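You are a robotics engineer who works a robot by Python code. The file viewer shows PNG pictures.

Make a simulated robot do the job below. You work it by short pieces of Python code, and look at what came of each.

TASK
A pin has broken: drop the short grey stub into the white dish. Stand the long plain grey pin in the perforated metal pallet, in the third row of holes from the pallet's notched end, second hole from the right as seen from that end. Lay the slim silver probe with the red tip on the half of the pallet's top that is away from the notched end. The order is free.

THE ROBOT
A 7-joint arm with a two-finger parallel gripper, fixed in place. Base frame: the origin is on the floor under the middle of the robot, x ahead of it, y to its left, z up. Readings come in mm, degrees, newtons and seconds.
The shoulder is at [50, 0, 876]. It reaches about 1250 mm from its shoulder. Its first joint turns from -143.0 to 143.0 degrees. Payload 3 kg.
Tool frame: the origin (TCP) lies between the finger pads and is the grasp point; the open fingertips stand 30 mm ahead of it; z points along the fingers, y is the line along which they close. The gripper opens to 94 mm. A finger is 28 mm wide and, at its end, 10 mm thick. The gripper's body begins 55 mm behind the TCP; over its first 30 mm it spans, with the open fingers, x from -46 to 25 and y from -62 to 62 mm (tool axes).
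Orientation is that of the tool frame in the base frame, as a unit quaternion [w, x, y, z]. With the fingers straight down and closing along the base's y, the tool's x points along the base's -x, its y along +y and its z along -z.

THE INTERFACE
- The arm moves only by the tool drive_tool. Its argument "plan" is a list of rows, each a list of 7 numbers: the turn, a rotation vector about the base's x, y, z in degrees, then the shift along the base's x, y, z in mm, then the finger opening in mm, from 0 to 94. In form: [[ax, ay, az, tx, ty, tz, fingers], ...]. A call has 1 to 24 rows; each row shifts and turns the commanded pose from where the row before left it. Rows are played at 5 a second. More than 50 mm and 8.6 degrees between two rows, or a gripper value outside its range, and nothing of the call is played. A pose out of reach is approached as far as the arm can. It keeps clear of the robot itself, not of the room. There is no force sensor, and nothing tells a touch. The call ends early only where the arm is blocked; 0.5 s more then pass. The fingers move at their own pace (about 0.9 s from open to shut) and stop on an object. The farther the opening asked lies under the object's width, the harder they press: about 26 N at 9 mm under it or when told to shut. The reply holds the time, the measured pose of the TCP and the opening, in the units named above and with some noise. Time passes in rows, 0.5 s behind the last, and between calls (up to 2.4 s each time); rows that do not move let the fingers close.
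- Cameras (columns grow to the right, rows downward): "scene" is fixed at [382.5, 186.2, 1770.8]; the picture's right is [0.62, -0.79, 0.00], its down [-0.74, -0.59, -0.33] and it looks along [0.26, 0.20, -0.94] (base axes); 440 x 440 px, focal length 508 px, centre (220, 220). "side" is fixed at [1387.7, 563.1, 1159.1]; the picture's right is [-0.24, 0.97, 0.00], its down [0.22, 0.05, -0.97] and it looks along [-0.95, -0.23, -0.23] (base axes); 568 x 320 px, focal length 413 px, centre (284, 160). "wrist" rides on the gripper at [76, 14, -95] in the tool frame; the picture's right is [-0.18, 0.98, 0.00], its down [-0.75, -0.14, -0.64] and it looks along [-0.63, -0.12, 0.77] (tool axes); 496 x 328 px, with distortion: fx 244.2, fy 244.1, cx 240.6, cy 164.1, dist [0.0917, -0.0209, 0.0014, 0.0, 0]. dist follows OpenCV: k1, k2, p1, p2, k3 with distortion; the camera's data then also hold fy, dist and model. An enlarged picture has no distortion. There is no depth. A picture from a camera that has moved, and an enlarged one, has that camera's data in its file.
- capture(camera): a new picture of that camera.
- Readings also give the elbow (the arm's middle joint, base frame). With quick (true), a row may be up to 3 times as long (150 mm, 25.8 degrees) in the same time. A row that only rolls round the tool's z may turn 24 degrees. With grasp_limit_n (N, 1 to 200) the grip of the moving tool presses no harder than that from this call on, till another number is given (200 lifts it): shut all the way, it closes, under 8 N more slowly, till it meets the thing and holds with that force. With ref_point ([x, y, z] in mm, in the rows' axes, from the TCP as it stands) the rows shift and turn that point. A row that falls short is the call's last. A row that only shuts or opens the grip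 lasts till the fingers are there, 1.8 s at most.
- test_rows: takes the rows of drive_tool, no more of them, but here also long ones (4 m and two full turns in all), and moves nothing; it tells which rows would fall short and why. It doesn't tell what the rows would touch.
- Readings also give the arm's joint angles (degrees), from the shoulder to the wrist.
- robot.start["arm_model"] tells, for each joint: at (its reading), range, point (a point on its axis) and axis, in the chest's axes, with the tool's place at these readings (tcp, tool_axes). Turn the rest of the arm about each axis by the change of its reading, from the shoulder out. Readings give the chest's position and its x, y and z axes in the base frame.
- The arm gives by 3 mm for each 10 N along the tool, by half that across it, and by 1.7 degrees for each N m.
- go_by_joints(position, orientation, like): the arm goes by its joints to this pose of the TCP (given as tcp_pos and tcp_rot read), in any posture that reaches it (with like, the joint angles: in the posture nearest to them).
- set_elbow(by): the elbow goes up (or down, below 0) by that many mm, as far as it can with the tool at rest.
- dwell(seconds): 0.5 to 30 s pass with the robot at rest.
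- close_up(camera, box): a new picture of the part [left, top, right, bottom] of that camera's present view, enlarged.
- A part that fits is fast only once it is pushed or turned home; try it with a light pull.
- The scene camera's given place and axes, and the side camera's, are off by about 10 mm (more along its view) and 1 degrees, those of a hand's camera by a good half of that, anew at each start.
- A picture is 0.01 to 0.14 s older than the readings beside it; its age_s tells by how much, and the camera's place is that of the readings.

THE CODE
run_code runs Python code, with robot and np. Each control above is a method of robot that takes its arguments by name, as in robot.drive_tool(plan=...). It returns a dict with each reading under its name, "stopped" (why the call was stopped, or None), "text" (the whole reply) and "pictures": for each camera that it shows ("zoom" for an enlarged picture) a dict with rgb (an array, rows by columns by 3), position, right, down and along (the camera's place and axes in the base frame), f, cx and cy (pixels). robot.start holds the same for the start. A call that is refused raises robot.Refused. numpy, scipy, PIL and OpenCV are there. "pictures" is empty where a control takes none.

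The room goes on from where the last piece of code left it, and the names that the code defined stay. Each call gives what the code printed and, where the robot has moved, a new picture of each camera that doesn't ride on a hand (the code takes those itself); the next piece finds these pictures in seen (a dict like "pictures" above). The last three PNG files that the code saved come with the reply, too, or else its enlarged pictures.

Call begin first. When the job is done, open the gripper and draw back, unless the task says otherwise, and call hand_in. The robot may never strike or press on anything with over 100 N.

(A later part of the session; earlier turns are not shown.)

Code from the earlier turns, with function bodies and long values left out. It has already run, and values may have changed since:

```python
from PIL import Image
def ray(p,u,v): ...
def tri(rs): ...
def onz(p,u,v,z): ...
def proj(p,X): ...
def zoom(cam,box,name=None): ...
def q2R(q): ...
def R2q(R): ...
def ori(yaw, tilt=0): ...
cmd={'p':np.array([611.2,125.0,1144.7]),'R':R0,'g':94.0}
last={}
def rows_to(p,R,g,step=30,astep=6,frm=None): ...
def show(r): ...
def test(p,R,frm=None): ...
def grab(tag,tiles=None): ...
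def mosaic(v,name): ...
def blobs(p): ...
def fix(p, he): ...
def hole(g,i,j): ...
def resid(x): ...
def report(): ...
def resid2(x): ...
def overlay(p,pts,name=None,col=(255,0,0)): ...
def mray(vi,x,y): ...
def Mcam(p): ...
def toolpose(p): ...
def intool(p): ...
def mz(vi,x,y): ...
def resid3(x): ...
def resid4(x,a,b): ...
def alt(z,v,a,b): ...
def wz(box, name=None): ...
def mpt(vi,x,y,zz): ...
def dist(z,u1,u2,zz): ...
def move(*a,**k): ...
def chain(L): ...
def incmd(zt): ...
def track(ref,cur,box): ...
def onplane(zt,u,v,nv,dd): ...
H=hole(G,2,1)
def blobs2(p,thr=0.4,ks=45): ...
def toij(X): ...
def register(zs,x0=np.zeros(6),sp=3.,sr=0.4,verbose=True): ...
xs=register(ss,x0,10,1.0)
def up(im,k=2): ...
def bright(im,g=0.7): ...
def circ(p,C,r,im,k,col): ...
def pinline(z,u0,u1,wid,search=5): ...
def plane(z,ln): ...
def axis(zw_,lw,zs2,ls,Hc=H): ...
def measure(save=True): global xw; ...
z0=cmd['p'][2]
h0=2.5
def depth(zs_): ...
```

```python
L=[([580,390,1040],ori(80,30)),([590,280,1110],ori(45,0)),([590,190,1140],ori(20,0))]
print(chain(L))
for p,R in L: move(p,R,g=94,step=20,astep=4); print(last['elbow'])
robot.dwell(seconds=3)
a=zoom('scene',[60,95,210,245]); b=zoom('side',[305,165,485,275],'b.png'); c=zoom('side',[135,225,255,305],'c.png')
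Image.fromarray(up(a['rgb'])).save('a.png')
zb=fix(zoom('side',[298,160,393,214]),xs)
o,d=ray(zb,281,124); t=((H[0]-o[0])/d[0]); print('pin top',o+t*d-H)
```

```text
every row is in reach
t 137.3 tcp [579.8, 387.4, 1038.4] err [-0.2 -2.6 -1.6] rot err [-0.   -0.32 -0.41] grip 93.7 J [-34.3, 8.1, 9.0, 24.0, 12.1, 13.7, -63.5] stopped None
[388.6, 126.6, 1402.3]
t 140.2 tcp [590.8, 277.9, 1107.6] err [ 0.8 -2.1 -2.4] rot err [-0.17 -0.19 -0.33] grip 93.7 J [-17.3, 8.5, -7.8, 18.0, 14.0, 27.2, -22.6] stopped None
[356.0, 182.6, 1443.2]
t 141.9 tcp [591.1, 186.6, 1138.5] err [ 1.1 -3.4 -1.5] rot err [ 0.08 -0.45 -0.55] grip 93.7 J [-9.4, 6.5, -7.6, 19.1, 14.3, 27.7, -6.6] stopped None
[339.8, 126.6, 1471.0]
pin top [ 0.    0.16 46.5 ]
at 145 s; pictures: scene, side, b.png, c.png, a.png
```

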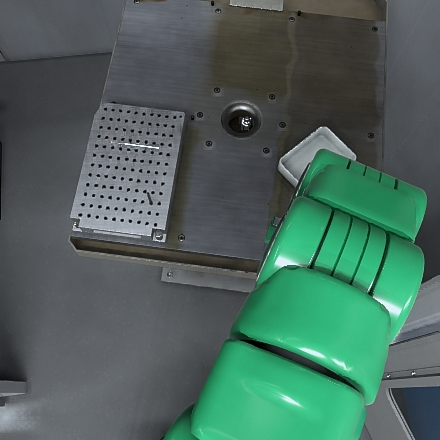

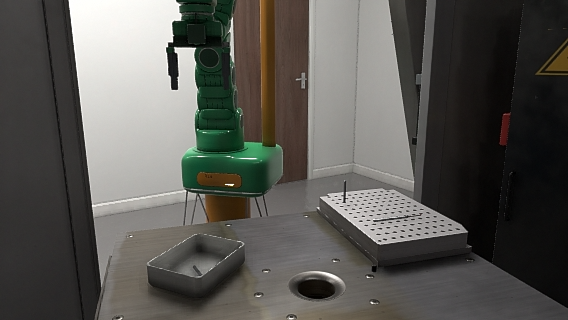

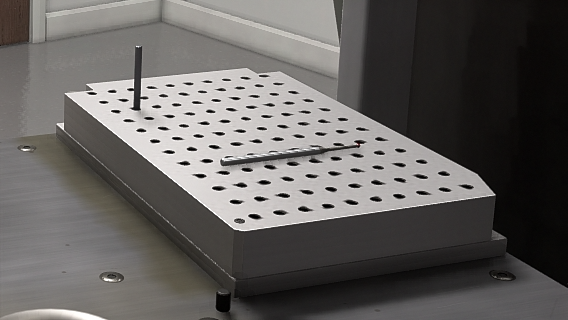

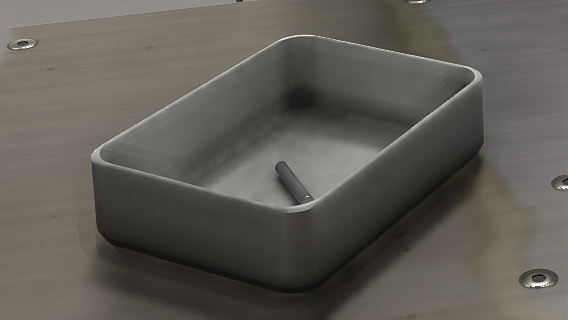

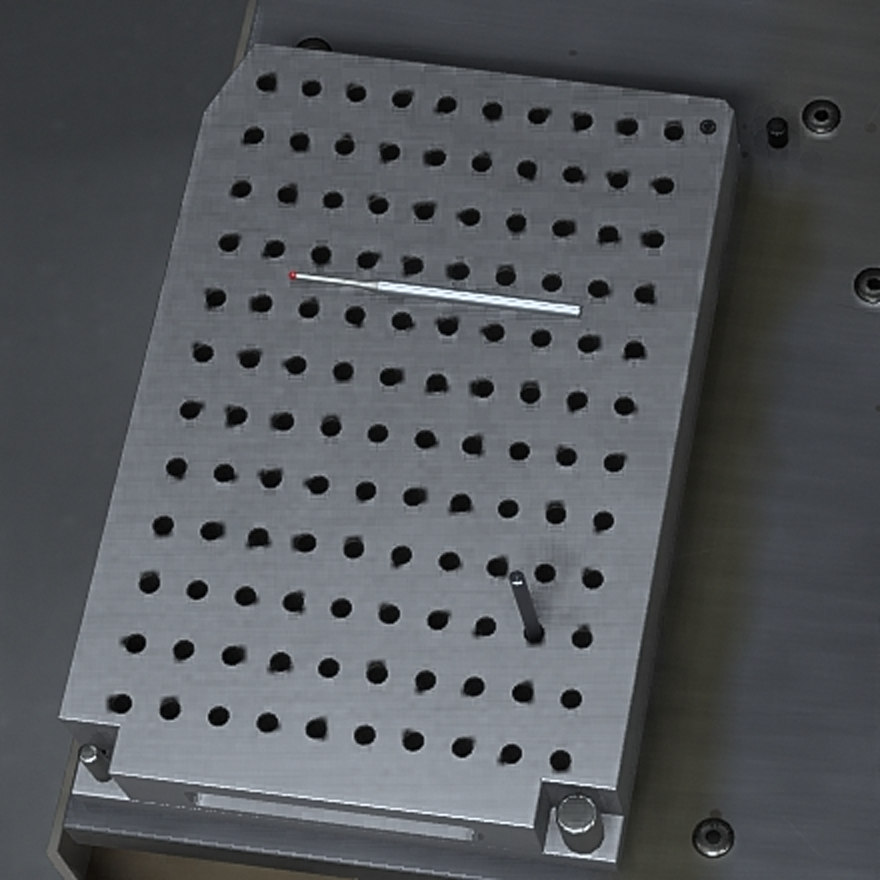

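Request:
hand_in()

```text
Handed in.
```

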